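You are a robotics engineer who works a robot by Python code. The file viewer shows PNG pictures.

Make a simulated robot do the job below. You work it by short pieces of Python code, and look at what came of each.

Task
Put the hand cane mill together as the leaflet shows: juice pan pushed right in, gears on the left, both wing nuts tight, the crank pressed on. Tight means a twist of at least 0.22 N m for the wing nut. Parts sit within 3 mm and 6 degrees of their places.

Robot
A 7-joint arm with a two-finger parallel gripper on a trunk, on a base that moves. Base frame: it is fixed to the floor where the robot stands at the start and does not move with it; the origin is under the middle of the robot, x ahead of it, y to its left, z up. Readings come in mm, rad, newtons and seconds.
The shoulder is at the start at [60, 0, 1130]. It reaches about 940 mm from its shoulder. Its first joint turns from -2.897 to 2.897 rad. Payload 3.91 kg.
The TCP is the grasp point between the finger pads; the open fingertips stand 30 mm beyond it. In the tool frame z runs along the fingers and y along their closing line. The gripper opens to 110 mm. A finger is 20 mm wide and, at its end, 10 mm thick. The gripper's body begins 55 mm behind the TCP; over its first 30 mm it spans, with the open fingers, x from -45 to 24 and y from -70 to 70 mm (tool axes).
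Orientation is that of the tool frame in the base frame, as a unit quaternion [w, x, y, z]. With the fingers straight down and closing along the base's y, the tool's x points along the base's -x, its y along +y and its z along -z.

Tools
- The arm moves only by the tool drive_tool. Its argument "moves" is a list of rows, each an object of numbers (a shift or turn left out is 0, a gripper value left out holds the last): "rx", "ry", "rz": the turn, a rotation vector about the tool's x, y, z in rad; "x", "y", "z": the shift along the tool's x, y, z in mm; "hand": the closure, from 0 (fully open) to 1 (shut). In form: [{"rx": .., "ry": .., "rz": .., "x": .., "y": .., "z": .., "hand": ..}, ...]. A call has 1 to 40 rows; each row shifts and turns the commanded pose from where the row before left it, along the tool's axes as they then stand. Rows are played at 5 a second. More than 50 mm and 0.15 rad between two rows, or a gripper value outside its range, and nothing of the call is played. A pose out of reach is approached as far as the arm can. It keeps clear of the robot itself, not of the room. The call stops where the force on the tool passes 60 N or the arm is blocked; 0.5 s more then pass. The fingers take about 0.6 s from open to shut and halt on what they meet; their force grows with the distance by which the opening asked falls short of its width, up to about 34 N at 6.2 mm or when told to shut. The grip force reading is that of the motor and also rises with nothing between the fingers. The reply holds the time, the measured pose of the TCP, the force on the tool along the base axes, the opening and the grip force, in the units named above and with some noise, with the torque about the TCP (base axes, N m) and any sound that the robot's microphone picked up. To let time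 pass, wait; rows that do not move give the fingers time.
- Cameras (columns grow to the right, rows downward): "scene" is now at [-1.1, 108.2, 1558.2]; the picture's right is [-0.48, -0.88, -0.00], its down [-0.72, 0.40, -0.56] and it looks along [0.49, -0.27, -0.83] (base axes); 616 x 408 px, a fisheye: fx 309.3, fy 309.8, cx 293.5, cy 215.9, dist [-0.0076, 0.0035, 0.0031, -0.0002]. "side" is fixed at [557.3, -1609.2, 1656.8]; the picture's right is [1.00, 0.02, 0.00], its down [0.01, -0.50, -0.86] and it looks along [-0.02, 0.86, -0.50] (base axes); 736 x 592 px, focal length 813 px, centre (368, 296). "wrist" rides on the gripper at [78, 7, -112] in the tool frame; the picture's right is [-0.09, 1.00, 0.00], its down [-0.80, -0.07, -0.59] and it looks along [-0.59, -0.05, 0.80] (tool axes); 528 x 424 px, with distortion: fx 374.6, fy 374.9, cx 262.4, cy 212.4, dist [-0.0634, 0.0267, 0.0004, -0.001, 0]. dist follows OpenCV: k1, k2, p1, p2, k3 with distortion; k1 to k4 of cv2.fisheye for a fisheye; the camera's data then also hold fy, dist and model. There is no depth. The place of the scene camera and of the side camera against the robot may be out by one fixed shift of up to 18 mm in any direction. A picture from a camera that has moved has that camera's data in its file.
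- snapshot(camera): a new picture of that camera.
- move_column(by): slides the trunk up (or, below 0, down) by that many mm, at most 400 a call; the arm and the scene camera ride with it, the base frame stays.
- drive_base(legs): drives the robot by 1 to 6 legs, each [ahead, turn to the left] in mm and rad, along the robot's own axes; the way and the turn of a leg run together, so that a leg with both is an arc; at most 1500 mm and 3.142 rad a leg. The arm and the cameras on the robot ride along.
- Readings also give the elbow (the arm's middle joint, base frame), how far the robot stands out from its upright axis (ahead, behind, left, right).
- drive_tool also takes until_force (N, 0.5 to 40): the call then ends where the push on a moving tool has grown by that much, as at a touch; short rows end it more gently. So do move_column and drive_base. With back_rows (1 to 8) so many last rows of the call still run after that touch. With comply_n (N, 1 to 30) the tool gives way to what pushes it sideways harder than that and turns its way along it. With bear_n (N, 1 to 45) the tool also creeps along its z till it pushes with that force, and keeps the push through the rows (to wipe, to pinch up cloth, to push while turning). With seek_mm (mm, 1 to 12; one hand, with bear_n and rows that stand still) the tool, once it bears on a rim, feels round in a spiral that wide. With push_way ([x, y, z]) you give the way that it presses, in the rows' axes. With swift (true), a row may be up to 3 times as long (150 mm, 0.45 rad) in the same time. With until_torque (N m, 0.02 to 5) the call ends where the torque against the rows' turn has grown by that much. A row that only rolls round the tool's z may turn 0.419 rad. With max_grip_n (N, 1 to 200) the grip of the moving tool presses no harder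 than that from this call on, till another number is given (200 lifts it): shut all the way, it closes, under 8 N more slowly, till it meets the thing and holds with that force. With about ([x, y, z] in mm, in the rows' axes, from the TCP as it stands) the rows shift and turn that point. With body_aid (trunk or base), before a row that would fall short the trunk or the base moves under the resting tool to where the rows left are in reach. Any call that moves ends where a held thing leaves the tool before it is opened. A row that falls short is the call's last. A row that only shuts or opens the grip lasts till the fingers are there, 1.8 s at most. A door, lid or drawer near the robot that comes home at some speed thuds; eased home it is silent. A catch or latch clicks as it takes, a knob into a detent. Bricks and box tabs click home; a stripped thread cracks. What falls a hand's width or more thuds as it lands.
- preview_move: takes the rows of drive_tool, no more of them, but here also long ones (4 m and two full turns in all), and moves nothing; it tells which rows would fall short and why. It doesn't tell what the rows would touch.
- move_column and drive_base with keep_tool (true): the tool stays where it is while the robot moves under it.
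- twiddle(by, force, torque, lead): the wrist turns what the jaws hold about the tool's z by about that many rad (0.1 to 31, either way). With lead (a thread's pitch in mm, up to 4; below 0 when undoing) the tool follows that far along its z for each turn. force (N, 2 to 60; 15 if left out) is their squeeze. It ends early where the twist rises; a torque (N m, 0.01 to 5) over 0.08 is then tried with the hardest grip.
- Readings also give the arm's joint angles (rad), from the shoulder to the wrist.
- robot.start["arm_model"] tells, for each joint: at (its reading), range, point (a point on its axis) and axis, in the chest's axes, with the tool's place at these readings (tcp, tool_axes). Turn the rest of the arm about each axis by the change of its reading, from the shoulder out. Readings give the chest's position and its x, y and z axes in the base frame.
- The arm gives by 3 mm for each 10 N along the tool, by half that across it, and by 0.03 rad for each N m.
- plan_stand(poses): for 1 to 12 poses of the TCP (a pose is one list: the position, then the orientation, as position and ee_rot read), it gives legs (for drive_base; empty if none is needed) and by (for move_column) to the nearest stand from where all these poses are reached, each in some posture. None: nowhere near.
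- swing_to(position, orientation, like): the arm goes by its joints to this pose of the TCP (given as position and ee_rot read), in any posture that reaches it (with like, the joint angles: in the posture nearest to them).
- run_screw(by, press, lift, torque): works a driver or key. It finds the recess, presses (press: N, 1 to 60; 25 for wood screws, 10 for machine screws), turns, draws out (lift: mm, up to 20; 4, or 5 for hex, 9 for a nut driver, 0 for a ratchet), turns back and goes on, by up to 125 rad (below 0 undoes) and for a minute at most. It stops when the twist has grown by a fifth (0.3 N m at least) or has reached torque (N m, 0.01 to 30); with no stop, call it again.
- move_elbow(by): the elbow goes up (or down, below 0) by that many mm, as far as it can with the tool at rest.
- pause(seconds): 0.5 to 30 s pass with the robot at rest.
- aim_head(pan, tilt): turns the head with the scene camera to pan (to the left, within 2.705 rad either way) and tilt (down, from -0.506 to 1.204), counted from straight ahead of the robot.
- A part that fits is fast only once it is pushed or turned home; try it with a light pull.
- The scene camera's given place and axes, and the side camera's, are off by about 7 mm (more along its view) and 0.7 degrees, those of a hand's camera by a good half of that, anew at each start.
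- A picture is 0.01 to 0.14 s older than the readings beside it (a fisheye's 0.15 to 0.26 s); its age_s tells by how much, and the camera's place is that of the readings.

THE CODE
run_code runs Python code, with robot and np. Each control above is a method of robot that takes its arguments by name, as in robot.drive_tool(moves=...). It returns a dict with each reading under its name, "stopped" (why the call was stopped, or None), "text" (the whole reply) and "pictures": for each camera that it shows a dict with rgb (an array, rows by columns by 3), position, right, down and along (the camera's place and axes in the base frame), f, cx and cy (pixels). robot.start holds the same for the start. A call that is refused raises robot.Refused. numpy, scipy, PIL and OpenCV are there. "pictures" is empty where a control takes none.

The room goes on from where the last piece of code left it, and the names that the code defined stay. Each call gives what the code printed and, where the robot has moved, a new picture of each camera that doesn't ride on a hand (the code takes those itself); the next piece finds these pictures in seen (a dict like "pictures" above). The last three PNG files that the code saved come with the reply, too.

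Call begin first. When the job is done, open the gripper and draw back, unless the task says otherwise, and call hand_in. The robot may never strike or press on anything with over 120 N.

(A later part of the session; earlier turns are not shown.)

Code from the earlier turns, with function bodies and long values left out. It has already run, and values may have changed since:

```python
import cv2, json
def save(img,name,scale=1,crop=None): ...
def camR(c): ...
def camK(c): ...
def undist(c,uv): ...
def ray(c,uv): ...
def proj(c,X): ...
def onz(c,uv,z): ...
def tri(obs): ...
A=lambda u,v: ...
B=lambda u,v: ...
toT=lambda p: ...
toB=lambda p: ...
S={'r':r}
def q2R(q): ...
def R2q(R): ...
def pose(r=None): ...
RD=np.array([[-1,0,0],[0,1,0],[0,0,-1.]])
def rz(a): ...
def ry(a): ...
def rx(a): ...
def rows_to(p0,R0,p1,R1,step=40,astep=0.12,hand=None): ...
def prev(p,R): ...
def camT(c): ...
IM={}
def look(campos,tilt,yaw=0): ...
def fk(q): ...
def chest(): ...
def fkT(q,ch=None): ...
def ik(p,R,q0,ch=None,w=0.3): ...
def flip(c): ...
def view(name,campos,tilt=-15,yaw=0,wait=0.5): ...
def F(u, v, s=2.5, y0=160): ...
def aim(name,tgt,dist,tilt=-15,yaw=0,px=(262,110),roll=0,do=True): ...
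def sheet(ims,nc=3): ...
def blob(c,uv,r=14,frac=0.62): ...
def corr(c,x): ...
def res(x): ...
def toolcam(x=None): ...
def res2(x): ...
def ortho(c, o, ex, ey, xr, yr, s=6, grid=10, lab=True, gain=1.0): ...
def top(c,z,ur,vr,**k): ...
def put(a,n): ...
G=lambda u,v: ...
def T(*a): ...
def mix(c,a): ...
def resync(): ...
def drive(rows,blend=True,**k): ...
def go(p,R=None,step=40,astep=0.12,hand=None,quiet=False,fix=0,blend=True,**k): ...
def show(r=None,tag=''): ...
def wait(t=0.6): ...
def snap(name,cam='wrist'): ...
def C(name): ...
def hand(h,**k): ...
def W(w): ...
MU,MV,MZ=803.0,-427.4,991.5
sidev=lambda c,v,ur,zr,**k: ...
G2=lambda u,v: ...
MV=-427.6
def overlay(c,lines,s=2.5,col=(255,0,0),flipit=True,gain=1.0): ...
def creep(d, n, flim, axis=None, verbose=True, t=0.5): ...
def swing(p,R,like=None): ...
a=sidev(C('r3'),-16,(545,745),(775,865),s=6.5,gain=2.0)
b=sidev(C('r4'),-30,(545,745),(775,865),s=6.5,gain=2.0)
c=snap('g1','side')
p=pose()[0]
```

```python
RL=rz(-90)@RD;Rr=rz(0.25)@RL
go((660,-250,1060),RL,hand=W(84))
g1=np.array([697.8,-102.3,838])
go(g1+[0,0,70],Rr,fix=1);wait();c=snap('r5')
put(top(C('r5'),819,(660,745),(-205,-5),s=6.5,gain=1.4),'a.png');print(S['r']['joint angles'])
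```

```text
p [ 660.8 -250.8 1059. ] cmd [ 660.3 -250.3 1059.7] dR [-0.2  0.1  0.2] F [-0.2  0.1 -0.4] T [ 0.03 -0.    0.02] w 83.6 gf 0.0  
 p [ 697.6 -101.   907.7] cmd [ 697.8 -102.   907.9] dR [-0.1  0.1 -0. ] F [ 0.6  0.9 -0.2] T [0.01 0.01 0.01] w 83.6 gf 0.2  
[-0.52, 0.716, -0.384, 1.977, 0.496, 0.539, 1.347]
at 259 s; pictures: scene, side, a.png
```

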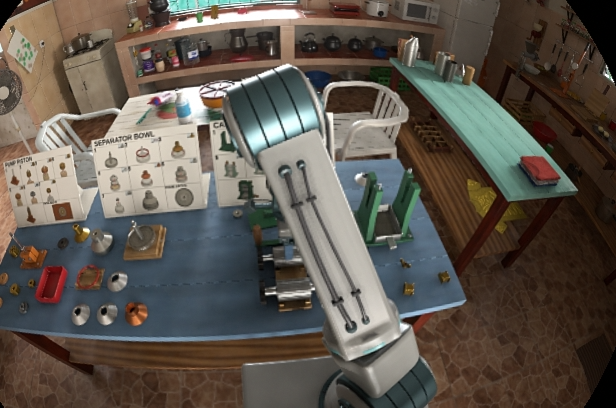

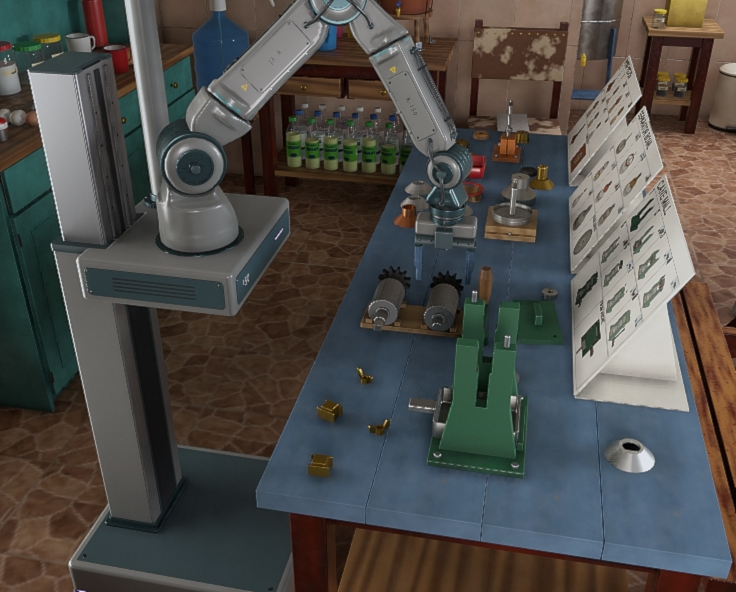

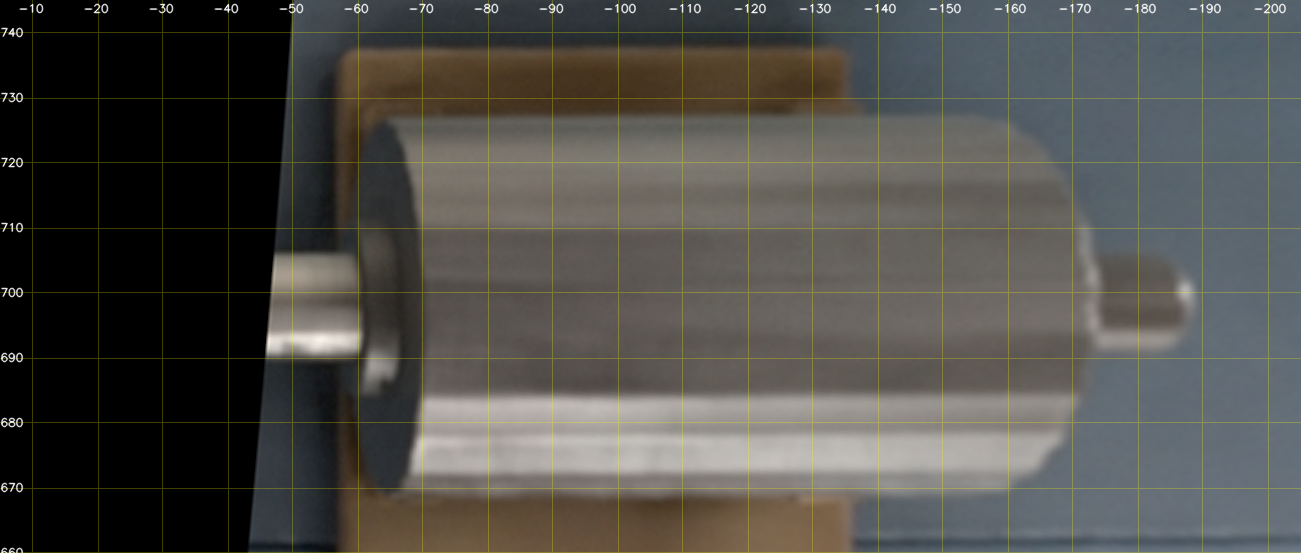

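```python
g1=np.array([698.0,-102.8,838])
go(g1,Rr,until_force=6)
if not S['r']['stopped']:
    print(wait(1));hand(W(64));hand(1.0);print(wait(1));show();snap('r6');g1m=(pose()[0]+S['cp'])/2
    go(g1+[0,0,40],step=8,blend=False);print(wait(1.5));show();snap('r7')
    save(sheet([flip(IM[n])[160:] for n in ('r6','r7')],1),'a.png',2)
```

```text
p [ 699.  -104.6  838.3] cmd [ 698.2 -103.2  838.1] dR [-0.1  0.1 -0. ] F [-1.   0.  -0.2] T [ 0.03 -0.01 -0.01] w 83.6 gf 0.1  
[-0.079  0.159  0.04 ]
[-0.662 -0.218  0.48 ]
 p [ 697.9 -103.5  838.2] cmd [ 698.2 -103.2  838.1] dR [-0.2 -0.  -0.3] F [-0.7 -0.2  0.5] T [ 0.23 -0.05  0.12] w 57.9 gf 34.0  
 p [ 700.4 -101.8  877.4] cmd [ 698.  -102.8  878. ] dR [-0.1  0.2 -0.1] F [ -0.5  -0.3 -11.7] T [-0.08 -0.    0.03] w 57.9 gf 33.9  
[ -0.122  -0.113 -12.08 ]
 p [ 700.5 -101.9  877.4] cmd [ 698.  -102.8  878. ] dR [-0.1  0.2 -0.1] F [ -0.1  -0.1 -12.1] T [-0.08  0.01  0.01] w 57.9 gf 33.9
at 269 s; pictures: scene, side, a.png
```

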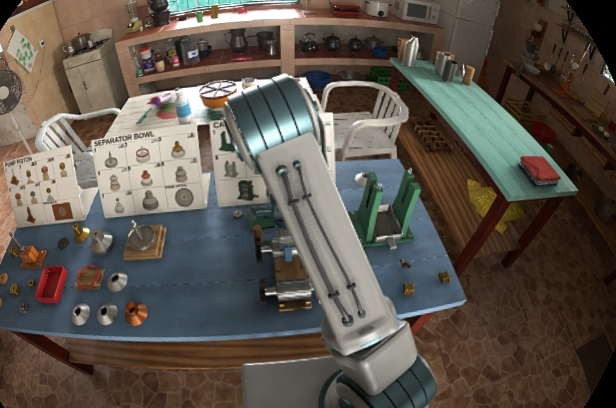

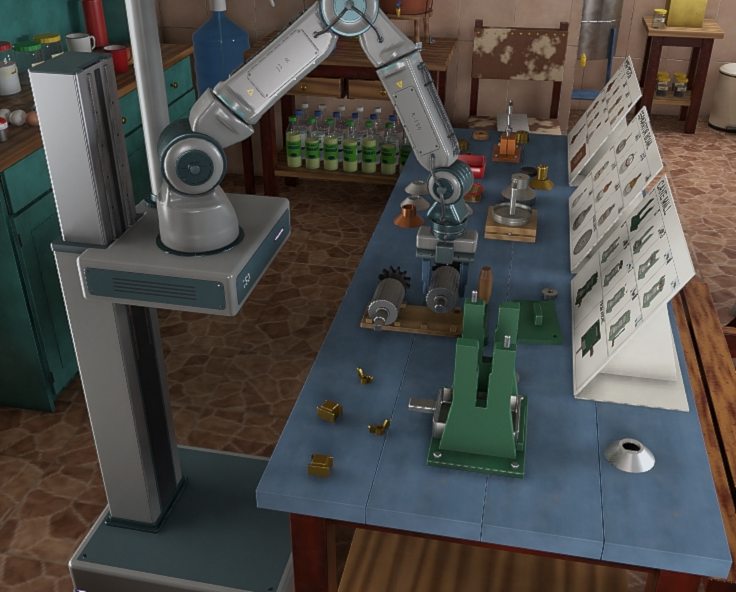

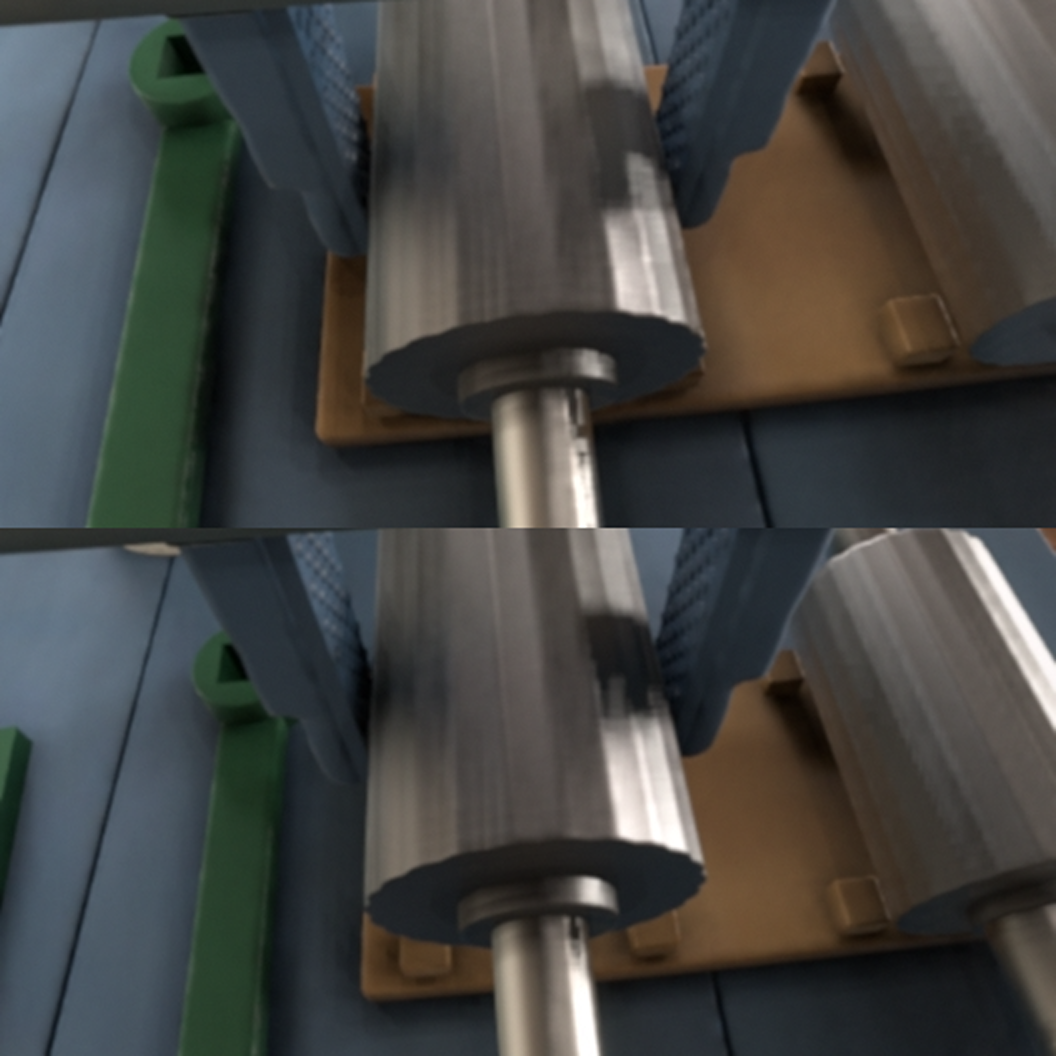

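```python
go((698,-110,1090),RL,step=20)
go((MU,MV+5,1090),RL,step=20)
go((MU,MV+5,1062),RL,step=10,fix=2);print(wait(1));show();c=snap('r8');print(S['r']['joint angles'])
za=c['tool'][0][2]-19
put(np.hstack([top(C('r8'),MZ,(755,850),(-420,-350),s=8,gain=1.4),top(C('r8'),za,(755,850),(-420,-350),s=8,gain=1.4)]),'a.png');save(flip(c)[160:],'b.png',2)
```

```text
p [ 698.  -111.  1091.1] cmd [ 698.  -110.3 1090.4] dR [-0.1  0.2  0.1] F [ -0.4   0.2 -11.2] T [-0.08  0.02  0.01] w 57.9 gf 34.1  
 p [ 804.4 -425.2 1090.6] cmd [ 803.5 -423.5 1090.2] dR [-0.1  0.2  0.1] F [  0.9   0.1 -12. ] T [-0.06 -0.01 -0.01] w 57.9 gf 34.3  
 p [ 803.3 -423.5 1062.9] cmd [ 803.  -422.7 1062.2] dR [ 0.1 -0.2  0.1] F [  0.4  -0.9 -12.9] T [-0.05 -0.01 -0.01] w 57.9 gf 34.0  
[ -0.218   0.084 -12.22 ]
 p [ 803.3 -423.5 1063. ] cmd [ 803.  -422.7 1062.2] dR [ 0.1 -0.2  0.1] F [ -0.2   0.1 -12.2] T [-0.05  0.02 -0.03] w 57.9 gf 33.9  
[0.059, 0.766, -0.534, 1.342, 0.405, 1.136, 0.92]
at 279 s; pictures: scene, side, a.png, b.png
```

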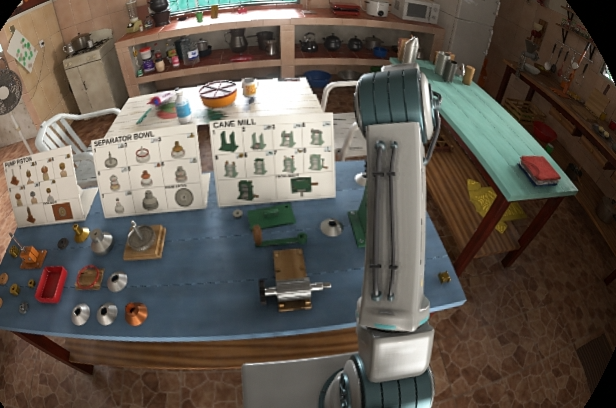

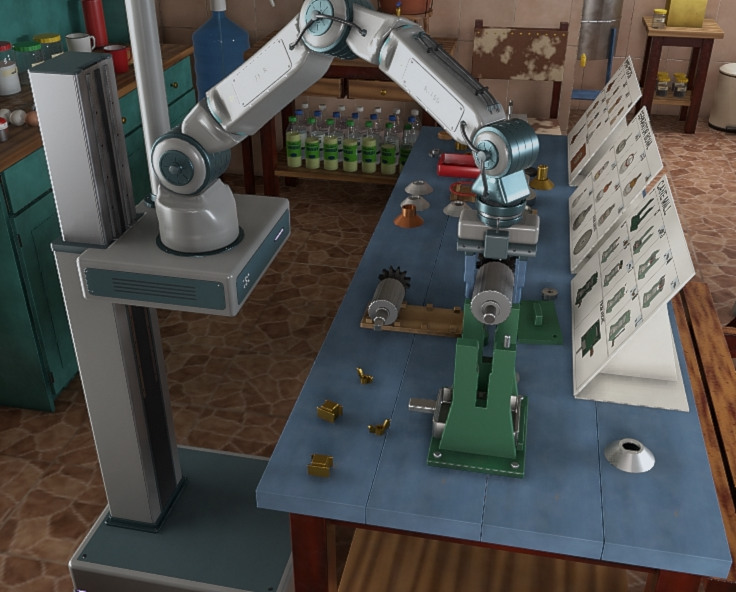

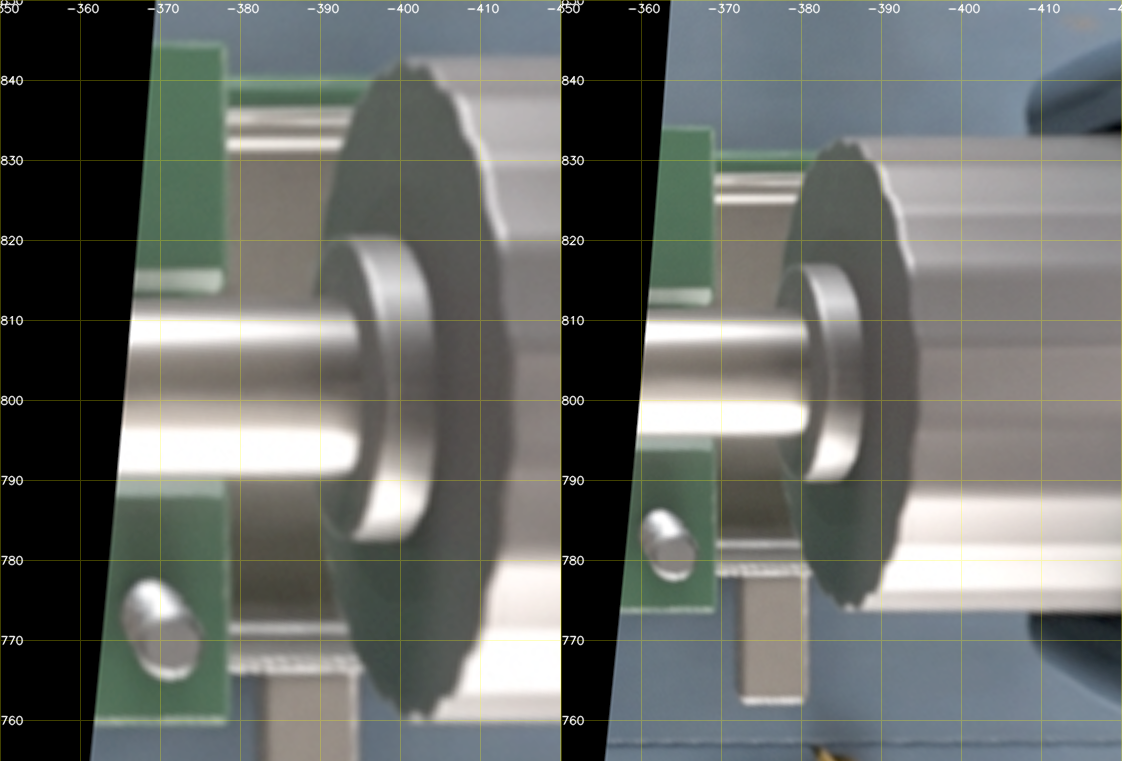

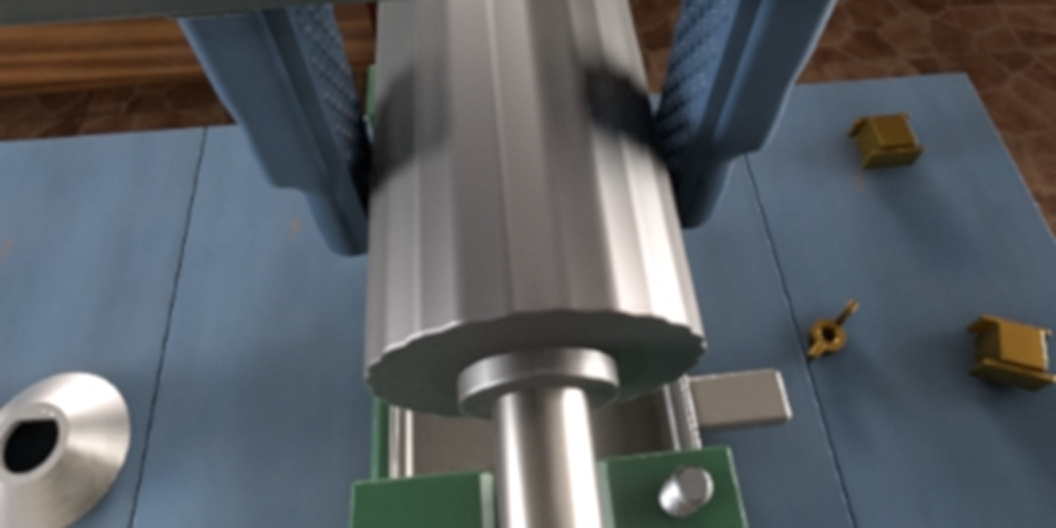

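```python
go((802.3,MV+5,1030),step=10,until_force=5,blend=False)
if not S['r']['stopped']: go((802.3,MV+5,985),step=5,until_force=5,blend=False)
print(wait(1));show();c=snap('r9');za=c['tool'][0][2]-19
put(np.hstack([top(C('r9'),MZ,(755,850),(-420,-350),s=8,gain=1.4),top(C('r9'),za,(755,850),(-420,-350),s=8,gain=1.4)]),'a.png')
```

```text
p [ 801.5 -421.5 1030. ] cmd [ 802.3 -422.6 1030. ] dR [ 0.1 -0.2  0.1] F [  0.4  -0.1 -12.8] T [-0.05  0.01 -0.01] w 57.9 gf 34.3  
 p [ 802.5 -422.8  984.9] cmd [ 802.3 -422.6  985. ] dR [ 0.1 -0.2  0.1] F [ -0.8  -1.5 -11.8] T [-0.08  0.01  0.01] w 57.9 gf 34.0  
[ -0.225  -2.019 -12.63 ]
 p [ 802.6 -422.8  984.9] cmd [ 802.3 -422.6  985. ] dR [-0.1 -0.1  0.1] F [ -0.2  -2.  -12.6] T [-0.13  0.04  0.  ] w 57.9 gf 34.0
at 284 s; pictures: scene, side, a.png
```

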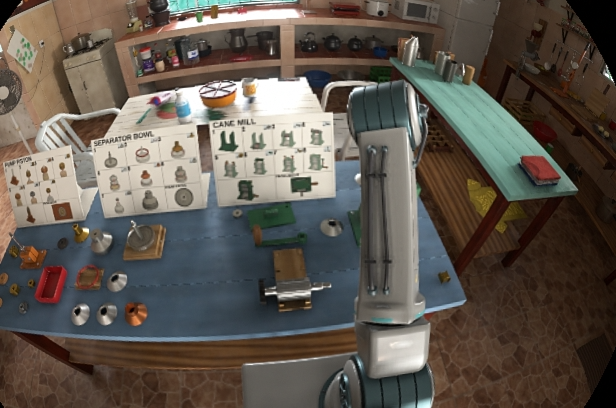

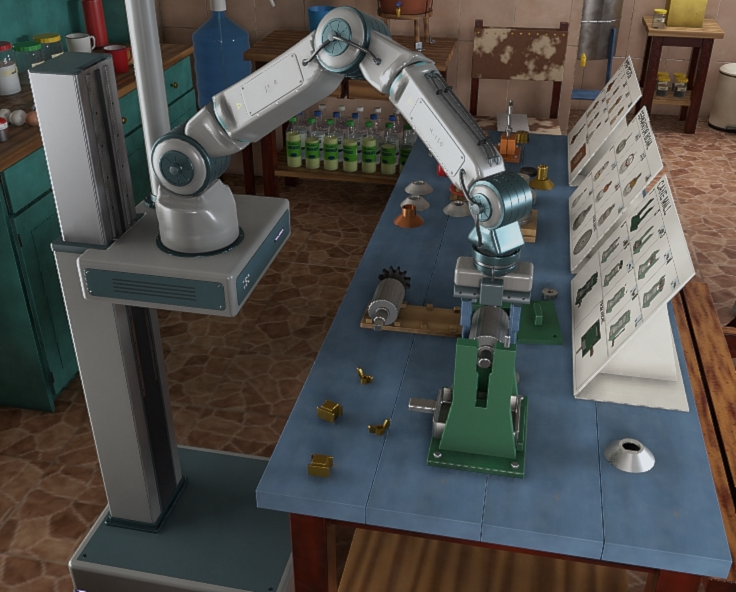

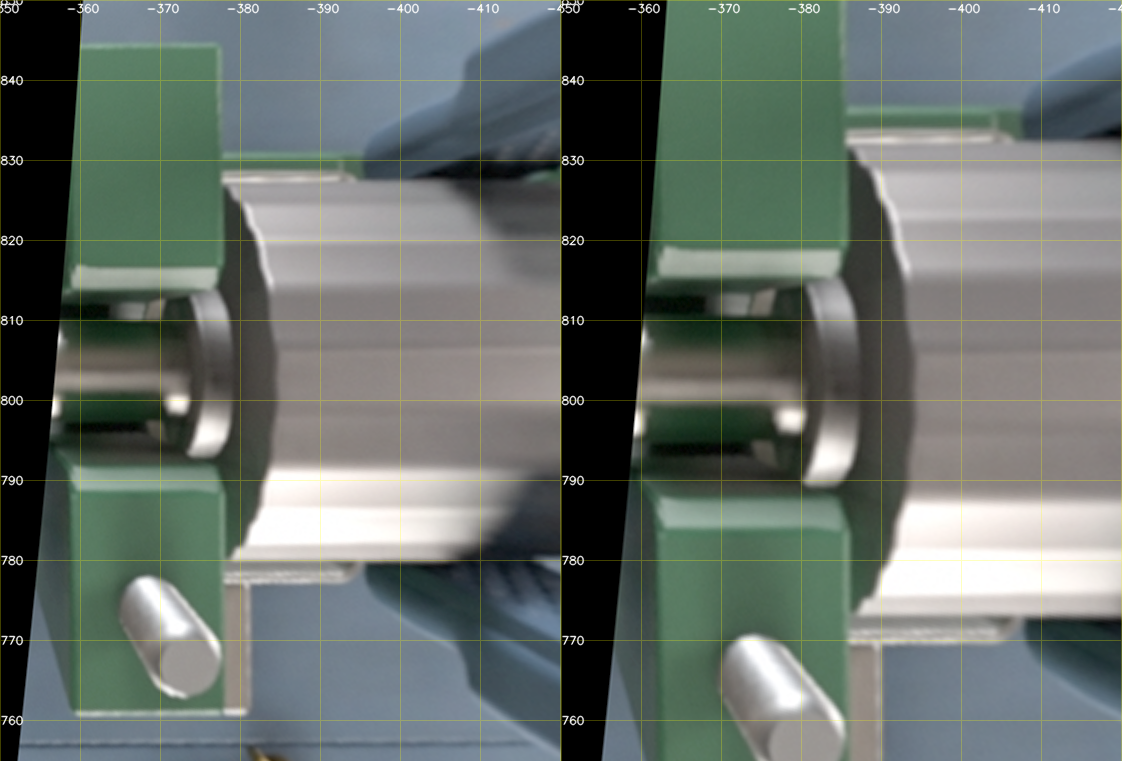

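```python
go((802.5,MV+4.1,984),blend=False);print(wait(1))
go((802.5,MV+4.1,950),step=4,until_force=5,blend=False);print(wait(1))
if 'stopped' not in (S['r']['stopped'] or '') and S['cp'][2]<951:
    go((802.5,MV+4.1,917),step=4,until_force=5,blend=False);print(wait(1))
show();c=snap('r10');save(flip(c)[160:],'a.png',2)
```

```text
p [ 804.6 -423.7  983.6] cmd [ 802.5 -423.5  984. ] dR [ 0.2 -0.1  0.1] F [ -0.4   0.6 -11.9] T [-0.04 -0.02  0.01] w 57.9 gf 34.2  
[ -0.048  -0.13  -12.36 ]
 p [ 803.4 -423.6  952.1] cmd [ 803.4 -423.6  952.1] dR [0.1 0.1 0.1] F [ -2.1  -0.3 -13.8] T [-0.06  0.06  0.01] w 57.9 gf 34.2 stopped in row 9: the force on the tool changed by as much as was asked; the commanded pose now lies on the row's line, as far along as the tool got ["stopped in row 9: the force on the tool changed by as much as was asked; the commanded pose now lies on the row's line, as far along as the tool got"]
[ -2.549   0.122 -12.82 ]
 p [ 803.4 -423.6  952.1] cmd [ 803.4 -423.6  952.1] dR [0.1 0.1 0.1] F [ -2.5   0.1 -12.8] T [-0.09  0.05 -0.02] w 57.9 gf 34.0
at 289 s; pictures: scene, side, a.png
```

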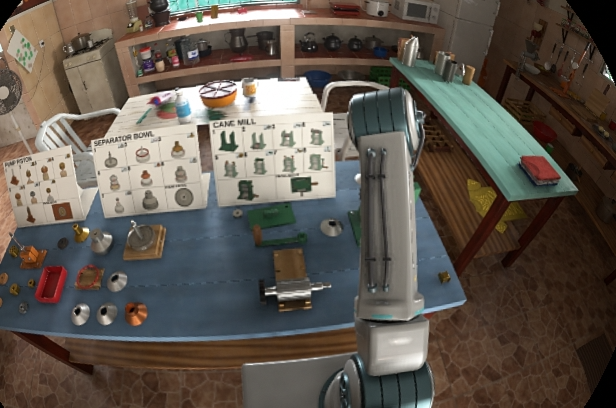

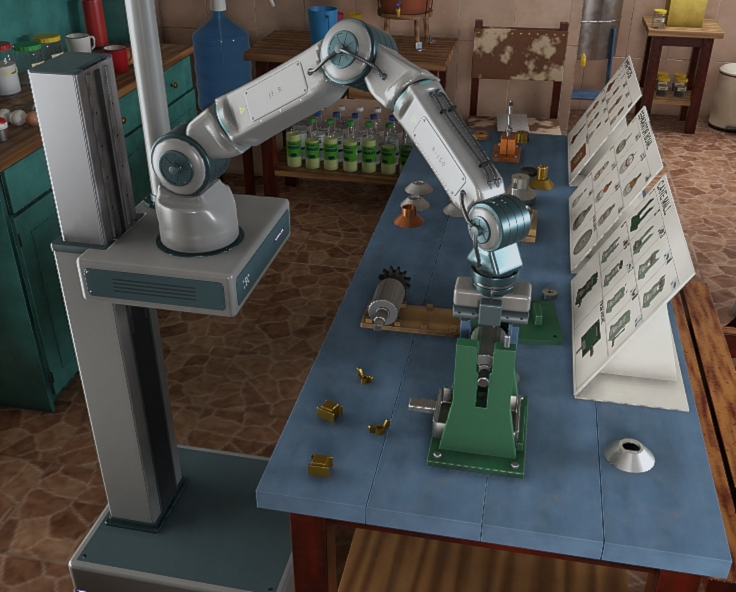

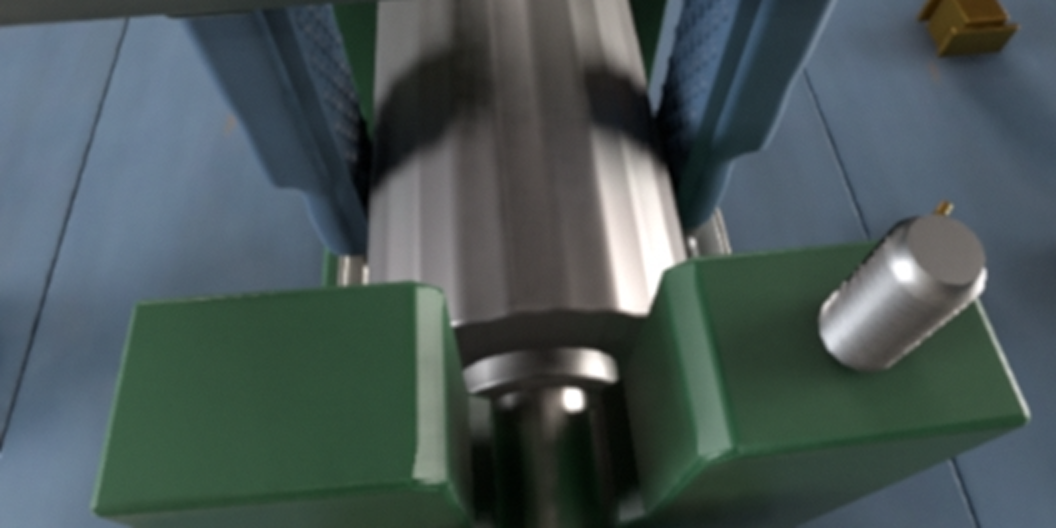

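```python
go(S['cp']+[-0.7,0,-1],blend=False);print(wait(1))
p=S['cp'].copy()
go((p[0],p[1],916),step=4,until_force=8,blend=False);print(wait(1))
if S['cp'][2]<918: creep([0,0,-1],10,9)
c=snap('r10');save(flip(c)[160:],'a.png',2)
```

```text
p [ 802.8 -424.4  951.4] cmd [ 802.7 -423.6  951.1] dR [-0.1 -0.1  0.1] F [ -0.9  -0.5 -12.4] T [-0.06 -0.02  0.  ] w 57.9 gf 34.0  
[  0.185   0.103 -12.31 ]
 p [ 802.8 -423.1  915.8] cmd [ 802.7 -423.6  916. ] dR [ 0.1 -0.1  0.1] F [ -1.1   0.5 -12.1] T [-0.05  0.05 -0.06] w 57.9 gf 33.6  
[ -1.094  -0.131 -12.72 ]
 cmd [ 802.7 -423.6  915. ] p [ 802.7 -423.1  915.7] F [  0.2  -0.2 -12.5] T [-0.1  -0.01  0.03] 
 cmd [ 802.7 -423.6  914. ] p [ 802.7 -423.5  915. ] F [ -0.   -0.  -12.1] T [-0.03  0.   -0.01] 
 cmd [ 802.7 -423.6  913. ] p [ 803.7 -424.4  913.9] F [ -0.2   0.6 -11.8] T [-0.1   0.03  0.  ] 
 cmd [ 802.7 -423.6  912. ] p [ 802.8 -423.9  913.2] F [ -0.    0.2 -12.1] T [-0.02  0.03  0.04] 
 cmd [ 802.7 -423.6  911. ] p [ 803.1 -424.3  912. ] F [ -1.3   0.1 -12.2] T [-0.02  0.02  0.03] 
 cmd [ 802.7 -423.6  910. ] p [ 803.3 -424.3  911.2] F [ -0.1   0.1 -12. ] T [-0.05 -0.03 -0.01] 
 cmd [ 802.7 -423.6  909. ] p [ 803.2 -423.9  909.6] F [ -1.1   0.4 -11.6] T [-0.14  0.04 -0.02] 
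 cmd [ 802.7 -423.6  908. ] p [ 803.5 -422.2  911.6] F [-0.2 -0.4 -8.5] T [ 0.29 -0.01  0.  ] 
 cmd [ 802.7 -423.6  907. ] p [ 803.  -422.2  911.6] F [ 0.7  0.2 -5.3] T [-0.34  0.   -0.06] 
 cmd [ 802.7 -423.6  906. ] p [ 802.1 -424.3  910.6] F [ 1.5 -0.2 -2.6] T [ 0.28 -0.03  0.17]
at 305 s; pictures: scene, side, a.png
```

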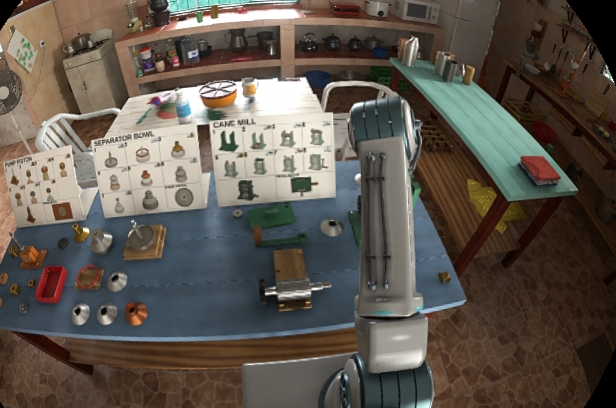

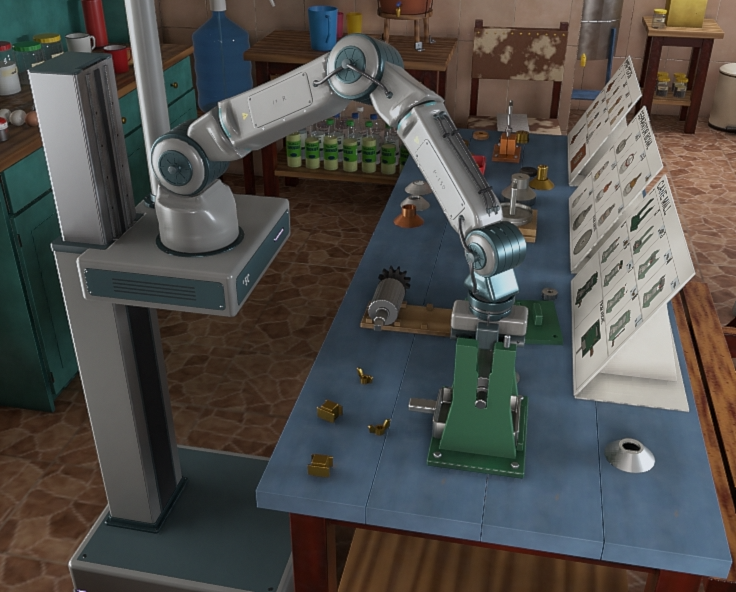

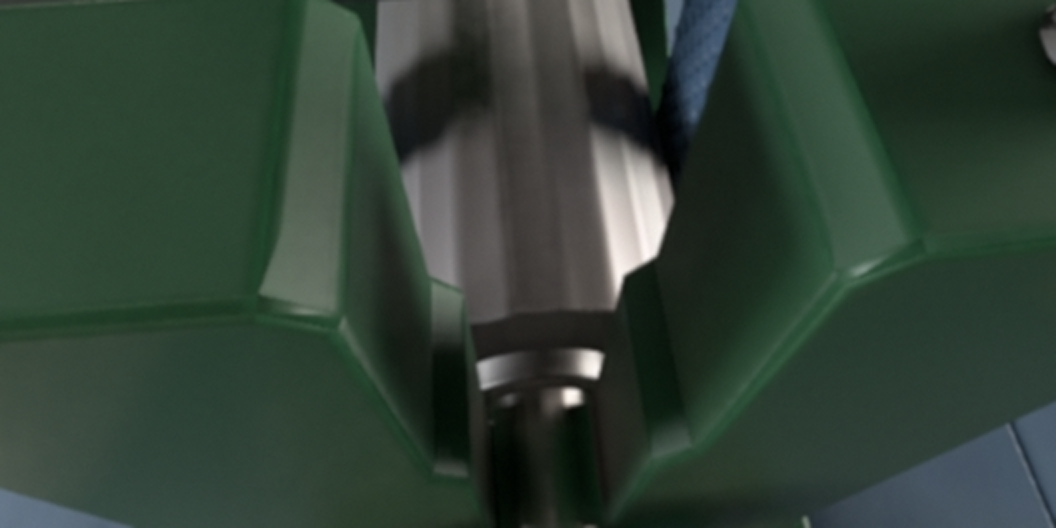

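```python
go(S['cp']+[0,0,-0.5],blend=False,quiet=True)
hand(W(62));hand(W(80));show()
go((802.7,-423.6,1060),step=10,until_force=6)
go((780,-300,1100),RL,hand=0)
aim('l0',(803,-350,905),250,25,-90,px=(262,110));show()
a=sidev(C('l0'),MV+91.5,(750,856),(845,1000),s=6,gain=2.0)
for k in range(12):
    t=np.radians(30*k);cv2.circle(a,(int((803+35*np.sin(t)-750)*6),int((1000-891.5-35*np.cos(t))*6)),2,(255,0,0),-1)
put(a,'a.png');save(flip(IM['l0'])[160:],'b.png',2)
```

```text
p [ 802.5 -424.1  910.1] cmd [ 802.7 -423.6  905.5] dR [ 0.1 -0.2 -0.4] F [ 0.6  0.3 -0.3] T [-0.02 -0.03  0.03] w 80.0 gf 0.1  
 p [ 803.6 -422.7 1061.8] cmd [ 803.2 -423.2 1060.9] dR [ 0.1 -0.2 -0.4] F [-0.7 -0.2 -0.8] T [-0.01  0.02  0.01] w 80.0 gf 0.1  
 p [ 778.4 -299.8 1101.7] cmd [ 779.5 -299.9 1100.6] dR [ 0.1 -0.2 -0. ] F [ 0.3 -0.8  0.7] T [-0.03  0.04 -0.02] w 110.1 gf 0.1  
 p [ 804.5 -288.  1010.2] cmd [ 804.3 -288.  1010.7] dR [-0.2  0.1  0.4] F [-0.3  0.   0.2] T [-0.01  0.01 -0.03] w 110.1 gf 0.1
at 318 s; pictures: scene, side, a.png, b.png
```

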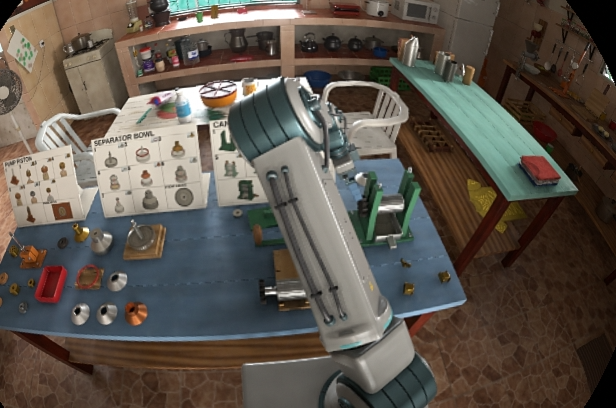

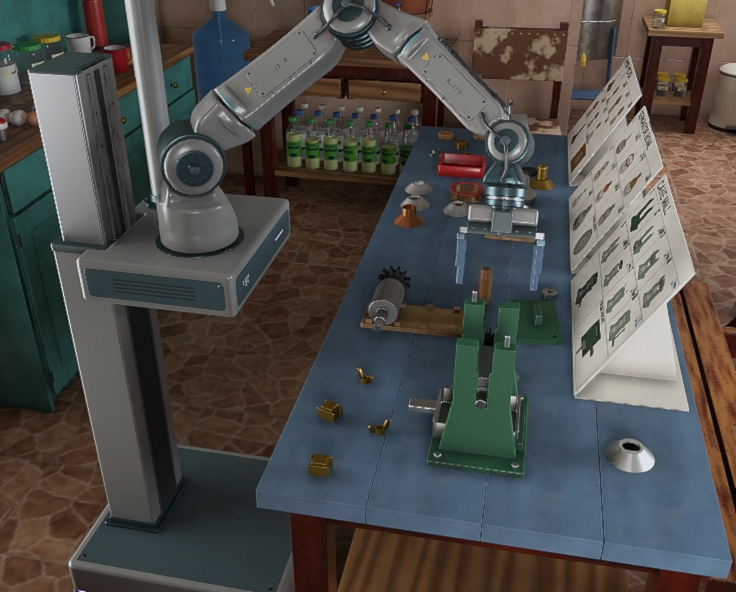

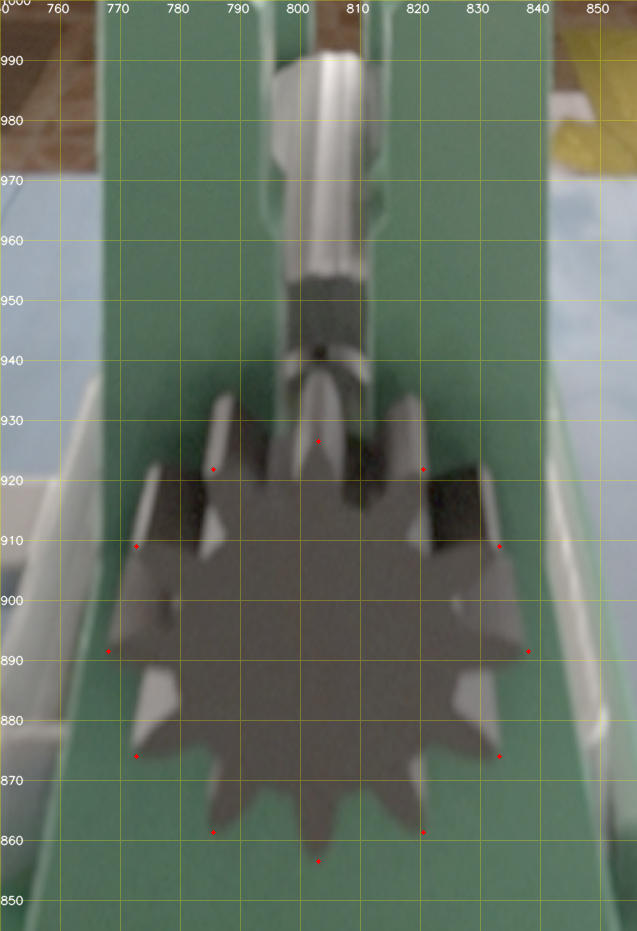

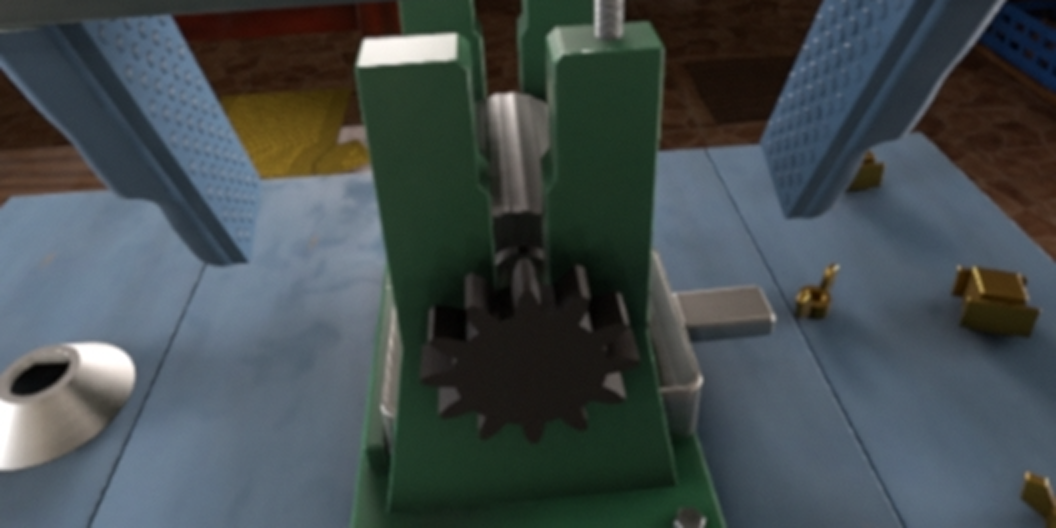

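```python
go((760,-250,1080),RL)
g2=np.array([588.5,-102.5,838])
go(g2+[0,0,120],Rr,hand=W(84));go(g2+[0,0,70],Rr,fix=1);wait();c=snap('r11')
put(top(C('r11'),819,(550,635),(-215,-15),s=6.5,gain=1.4),'a.png');print(S['r']['joint angles'])
```

```text
p [ 759.3 -249.8 1080. ] cmd [ 759.8 -249.9 1080. ] dR [ 0.2 -0.3  0.1] F [ 1.3 -0.2 -0.2] T [-0.01 -0.    0.  ] w 110.1 gf 0.1  
 p [ 587.4 -100.2  958. ] cmd [ 588.1 -101.7  958. ] dR [-0.   0.2 -0.3] F [ 0.5 -0.4  0.2] T [0.   0.03 0.03] w 83.9 gf 0.0  
 p [ 589.5 -102.3  908.3] cmd [ 588.7 -102.5  908.1] dR [ 0.1  0.2 -0.3] F [-0.2  1.   0.9] T [-0.01 -0.02 -0.02] w 83.9 gf 0.1  
[-0.569, 0.557, -0.337, 2.325, 0.562, 0.337, 1.304]
at 323 s; pictures: scene, side, a.png
```

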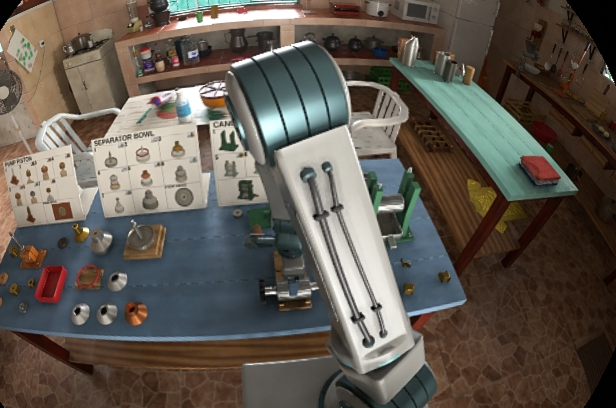

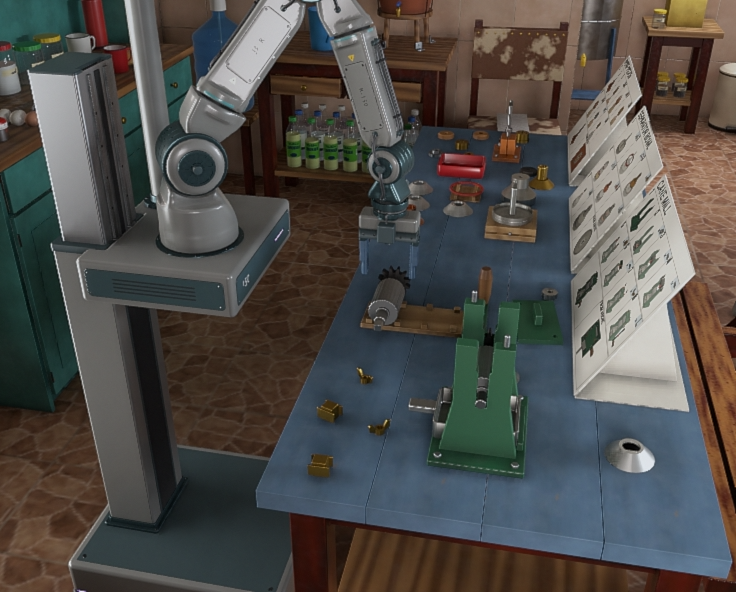

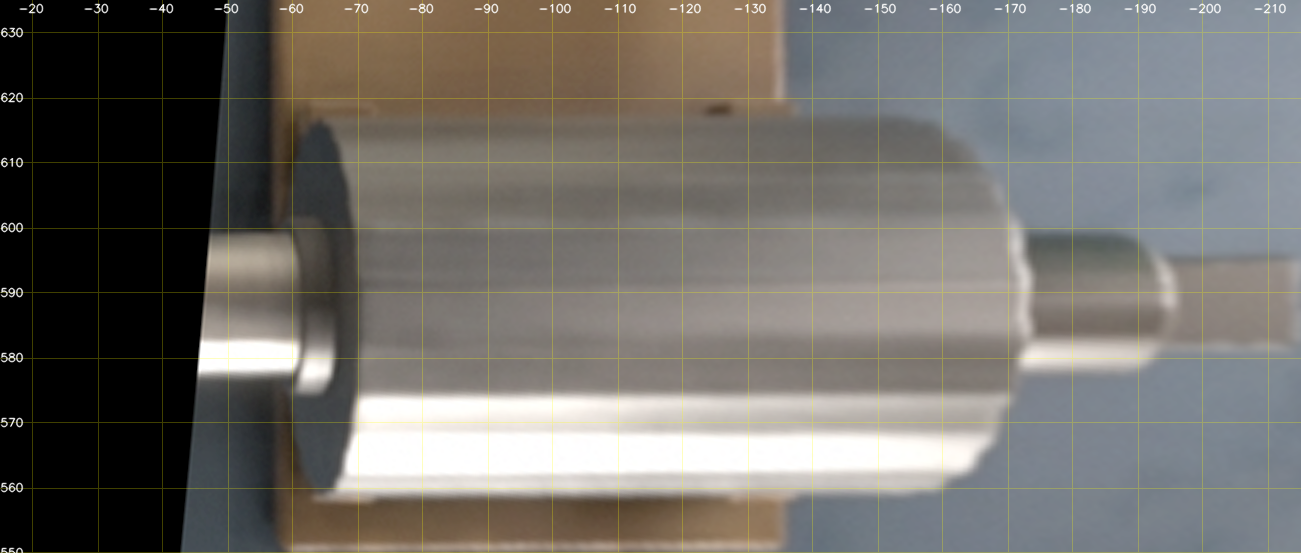

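```python
g2=np.array([588.3,-102.8,838])
go(g2,Rr,until_force=6)
if not S['r']['stopped']:
    hand(W(64));hand(1.0);print(wait(1));show();snap('r12')
    go(g2+[0,0,40],step=8,blend=False);print(wait(1.5));show();snap('r13')
    if abs(S['r']['grip_width']-58)<2:
        go((620,-115,1090),RL,step=20)
        go((MU,MV+4.5,1090),RL,step=20)
        go((802.7,MV+4.3,1060),RL,step=10,fix=2);print(wait(1));show();c=snap('r14')
        za=c['tool'][0][2]-19
        put(np.hstack([top(C('r14'),MZ,(755,850),(-420,-350),s=8,gain=1.4),top(C('r14'),za,(755,850),(-420,-350),s=8,gain=1.4)]),'a.png')
    save(sheet([flip(IM[n])[160:] for n in ('r7','r12','r13','r14')],2),'b.png',1.3)
```

```text
p [ 589.9 -100.2  837.5] cmd [ 588.6 -102.4  837.9] dR [0.1 0.1 0.4] F [-0.1 -0.4  0.1] T [ 0.02 -0.01  0.01] w 83.9 gf 0.0  
[-2.656 -2.689  0.8  ]
 p [ 588.9 -102.5  836.6] cmd [ 588.6 -102.4  837.9] dR [-0.1  0.2  0.2] F [-2.7 -2.7  0.8] T [0.12 0.02 0.02] w 57.7 gf 34.0  
 p [ 588.4 -103.8  877. ] cmd [ 588.3 -102.8  878. ] dR [-0.2  0.1  0.2] F [ -0.2   0.2 -14.6] T [ 0.03 -0.    0.  ] w 57.7 gf 33.8  
[ -0.079   0.047 -14.17 ]
 p [ 589.6 -103.5  878.5] cmd [ 588.3 -102.8  878. ] dR [-0.2  0.1  0.3] F [ -0.1   0.  -14.2] T [-0.    0.02  0.  ] w 57.7 gf 34.1  
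 p [ 619.7 -117.8 1089.3] cmd [ 619.9 -115.9 1089.8] dR [-0.1  0.2 -0. ] F [  0.6  -0.3 -14.9] T [-0.03  0.01  0.01] w 57.7 gf 34.3  
 p [ 807.7 -422.8 1090.1] cmd [ 804.6 -423.  1090. ] dR [ 0.  -0.2 -0. ] F [  0.5  -0.2 -14. ] T [-0.01 -0.    0.02] w 57.7 gf 34.0  
 p [ 803.  -423.3 1061.7] cmd [ 802.8 -423.3 1060.3] dR [ 0.  -0.2 -0. ] F [  0.    1.  -14.3] T [-0.03  0.04 -0.02] w 57.7 gf 33.7  
[  0.257  -0.077 -14.34 ]
 p [ 803.1 -423.4 1061.8] cmd [ 802.8 -423.3 1060.3] dR [ 0.  -0.2 -0. ] F [  0.3  -0.1 -14.3] T [-0.03  0.02 -0.04] w 57.7 gf 33.7
at 342 s; pictures: scene, side, a.png, b.png
```

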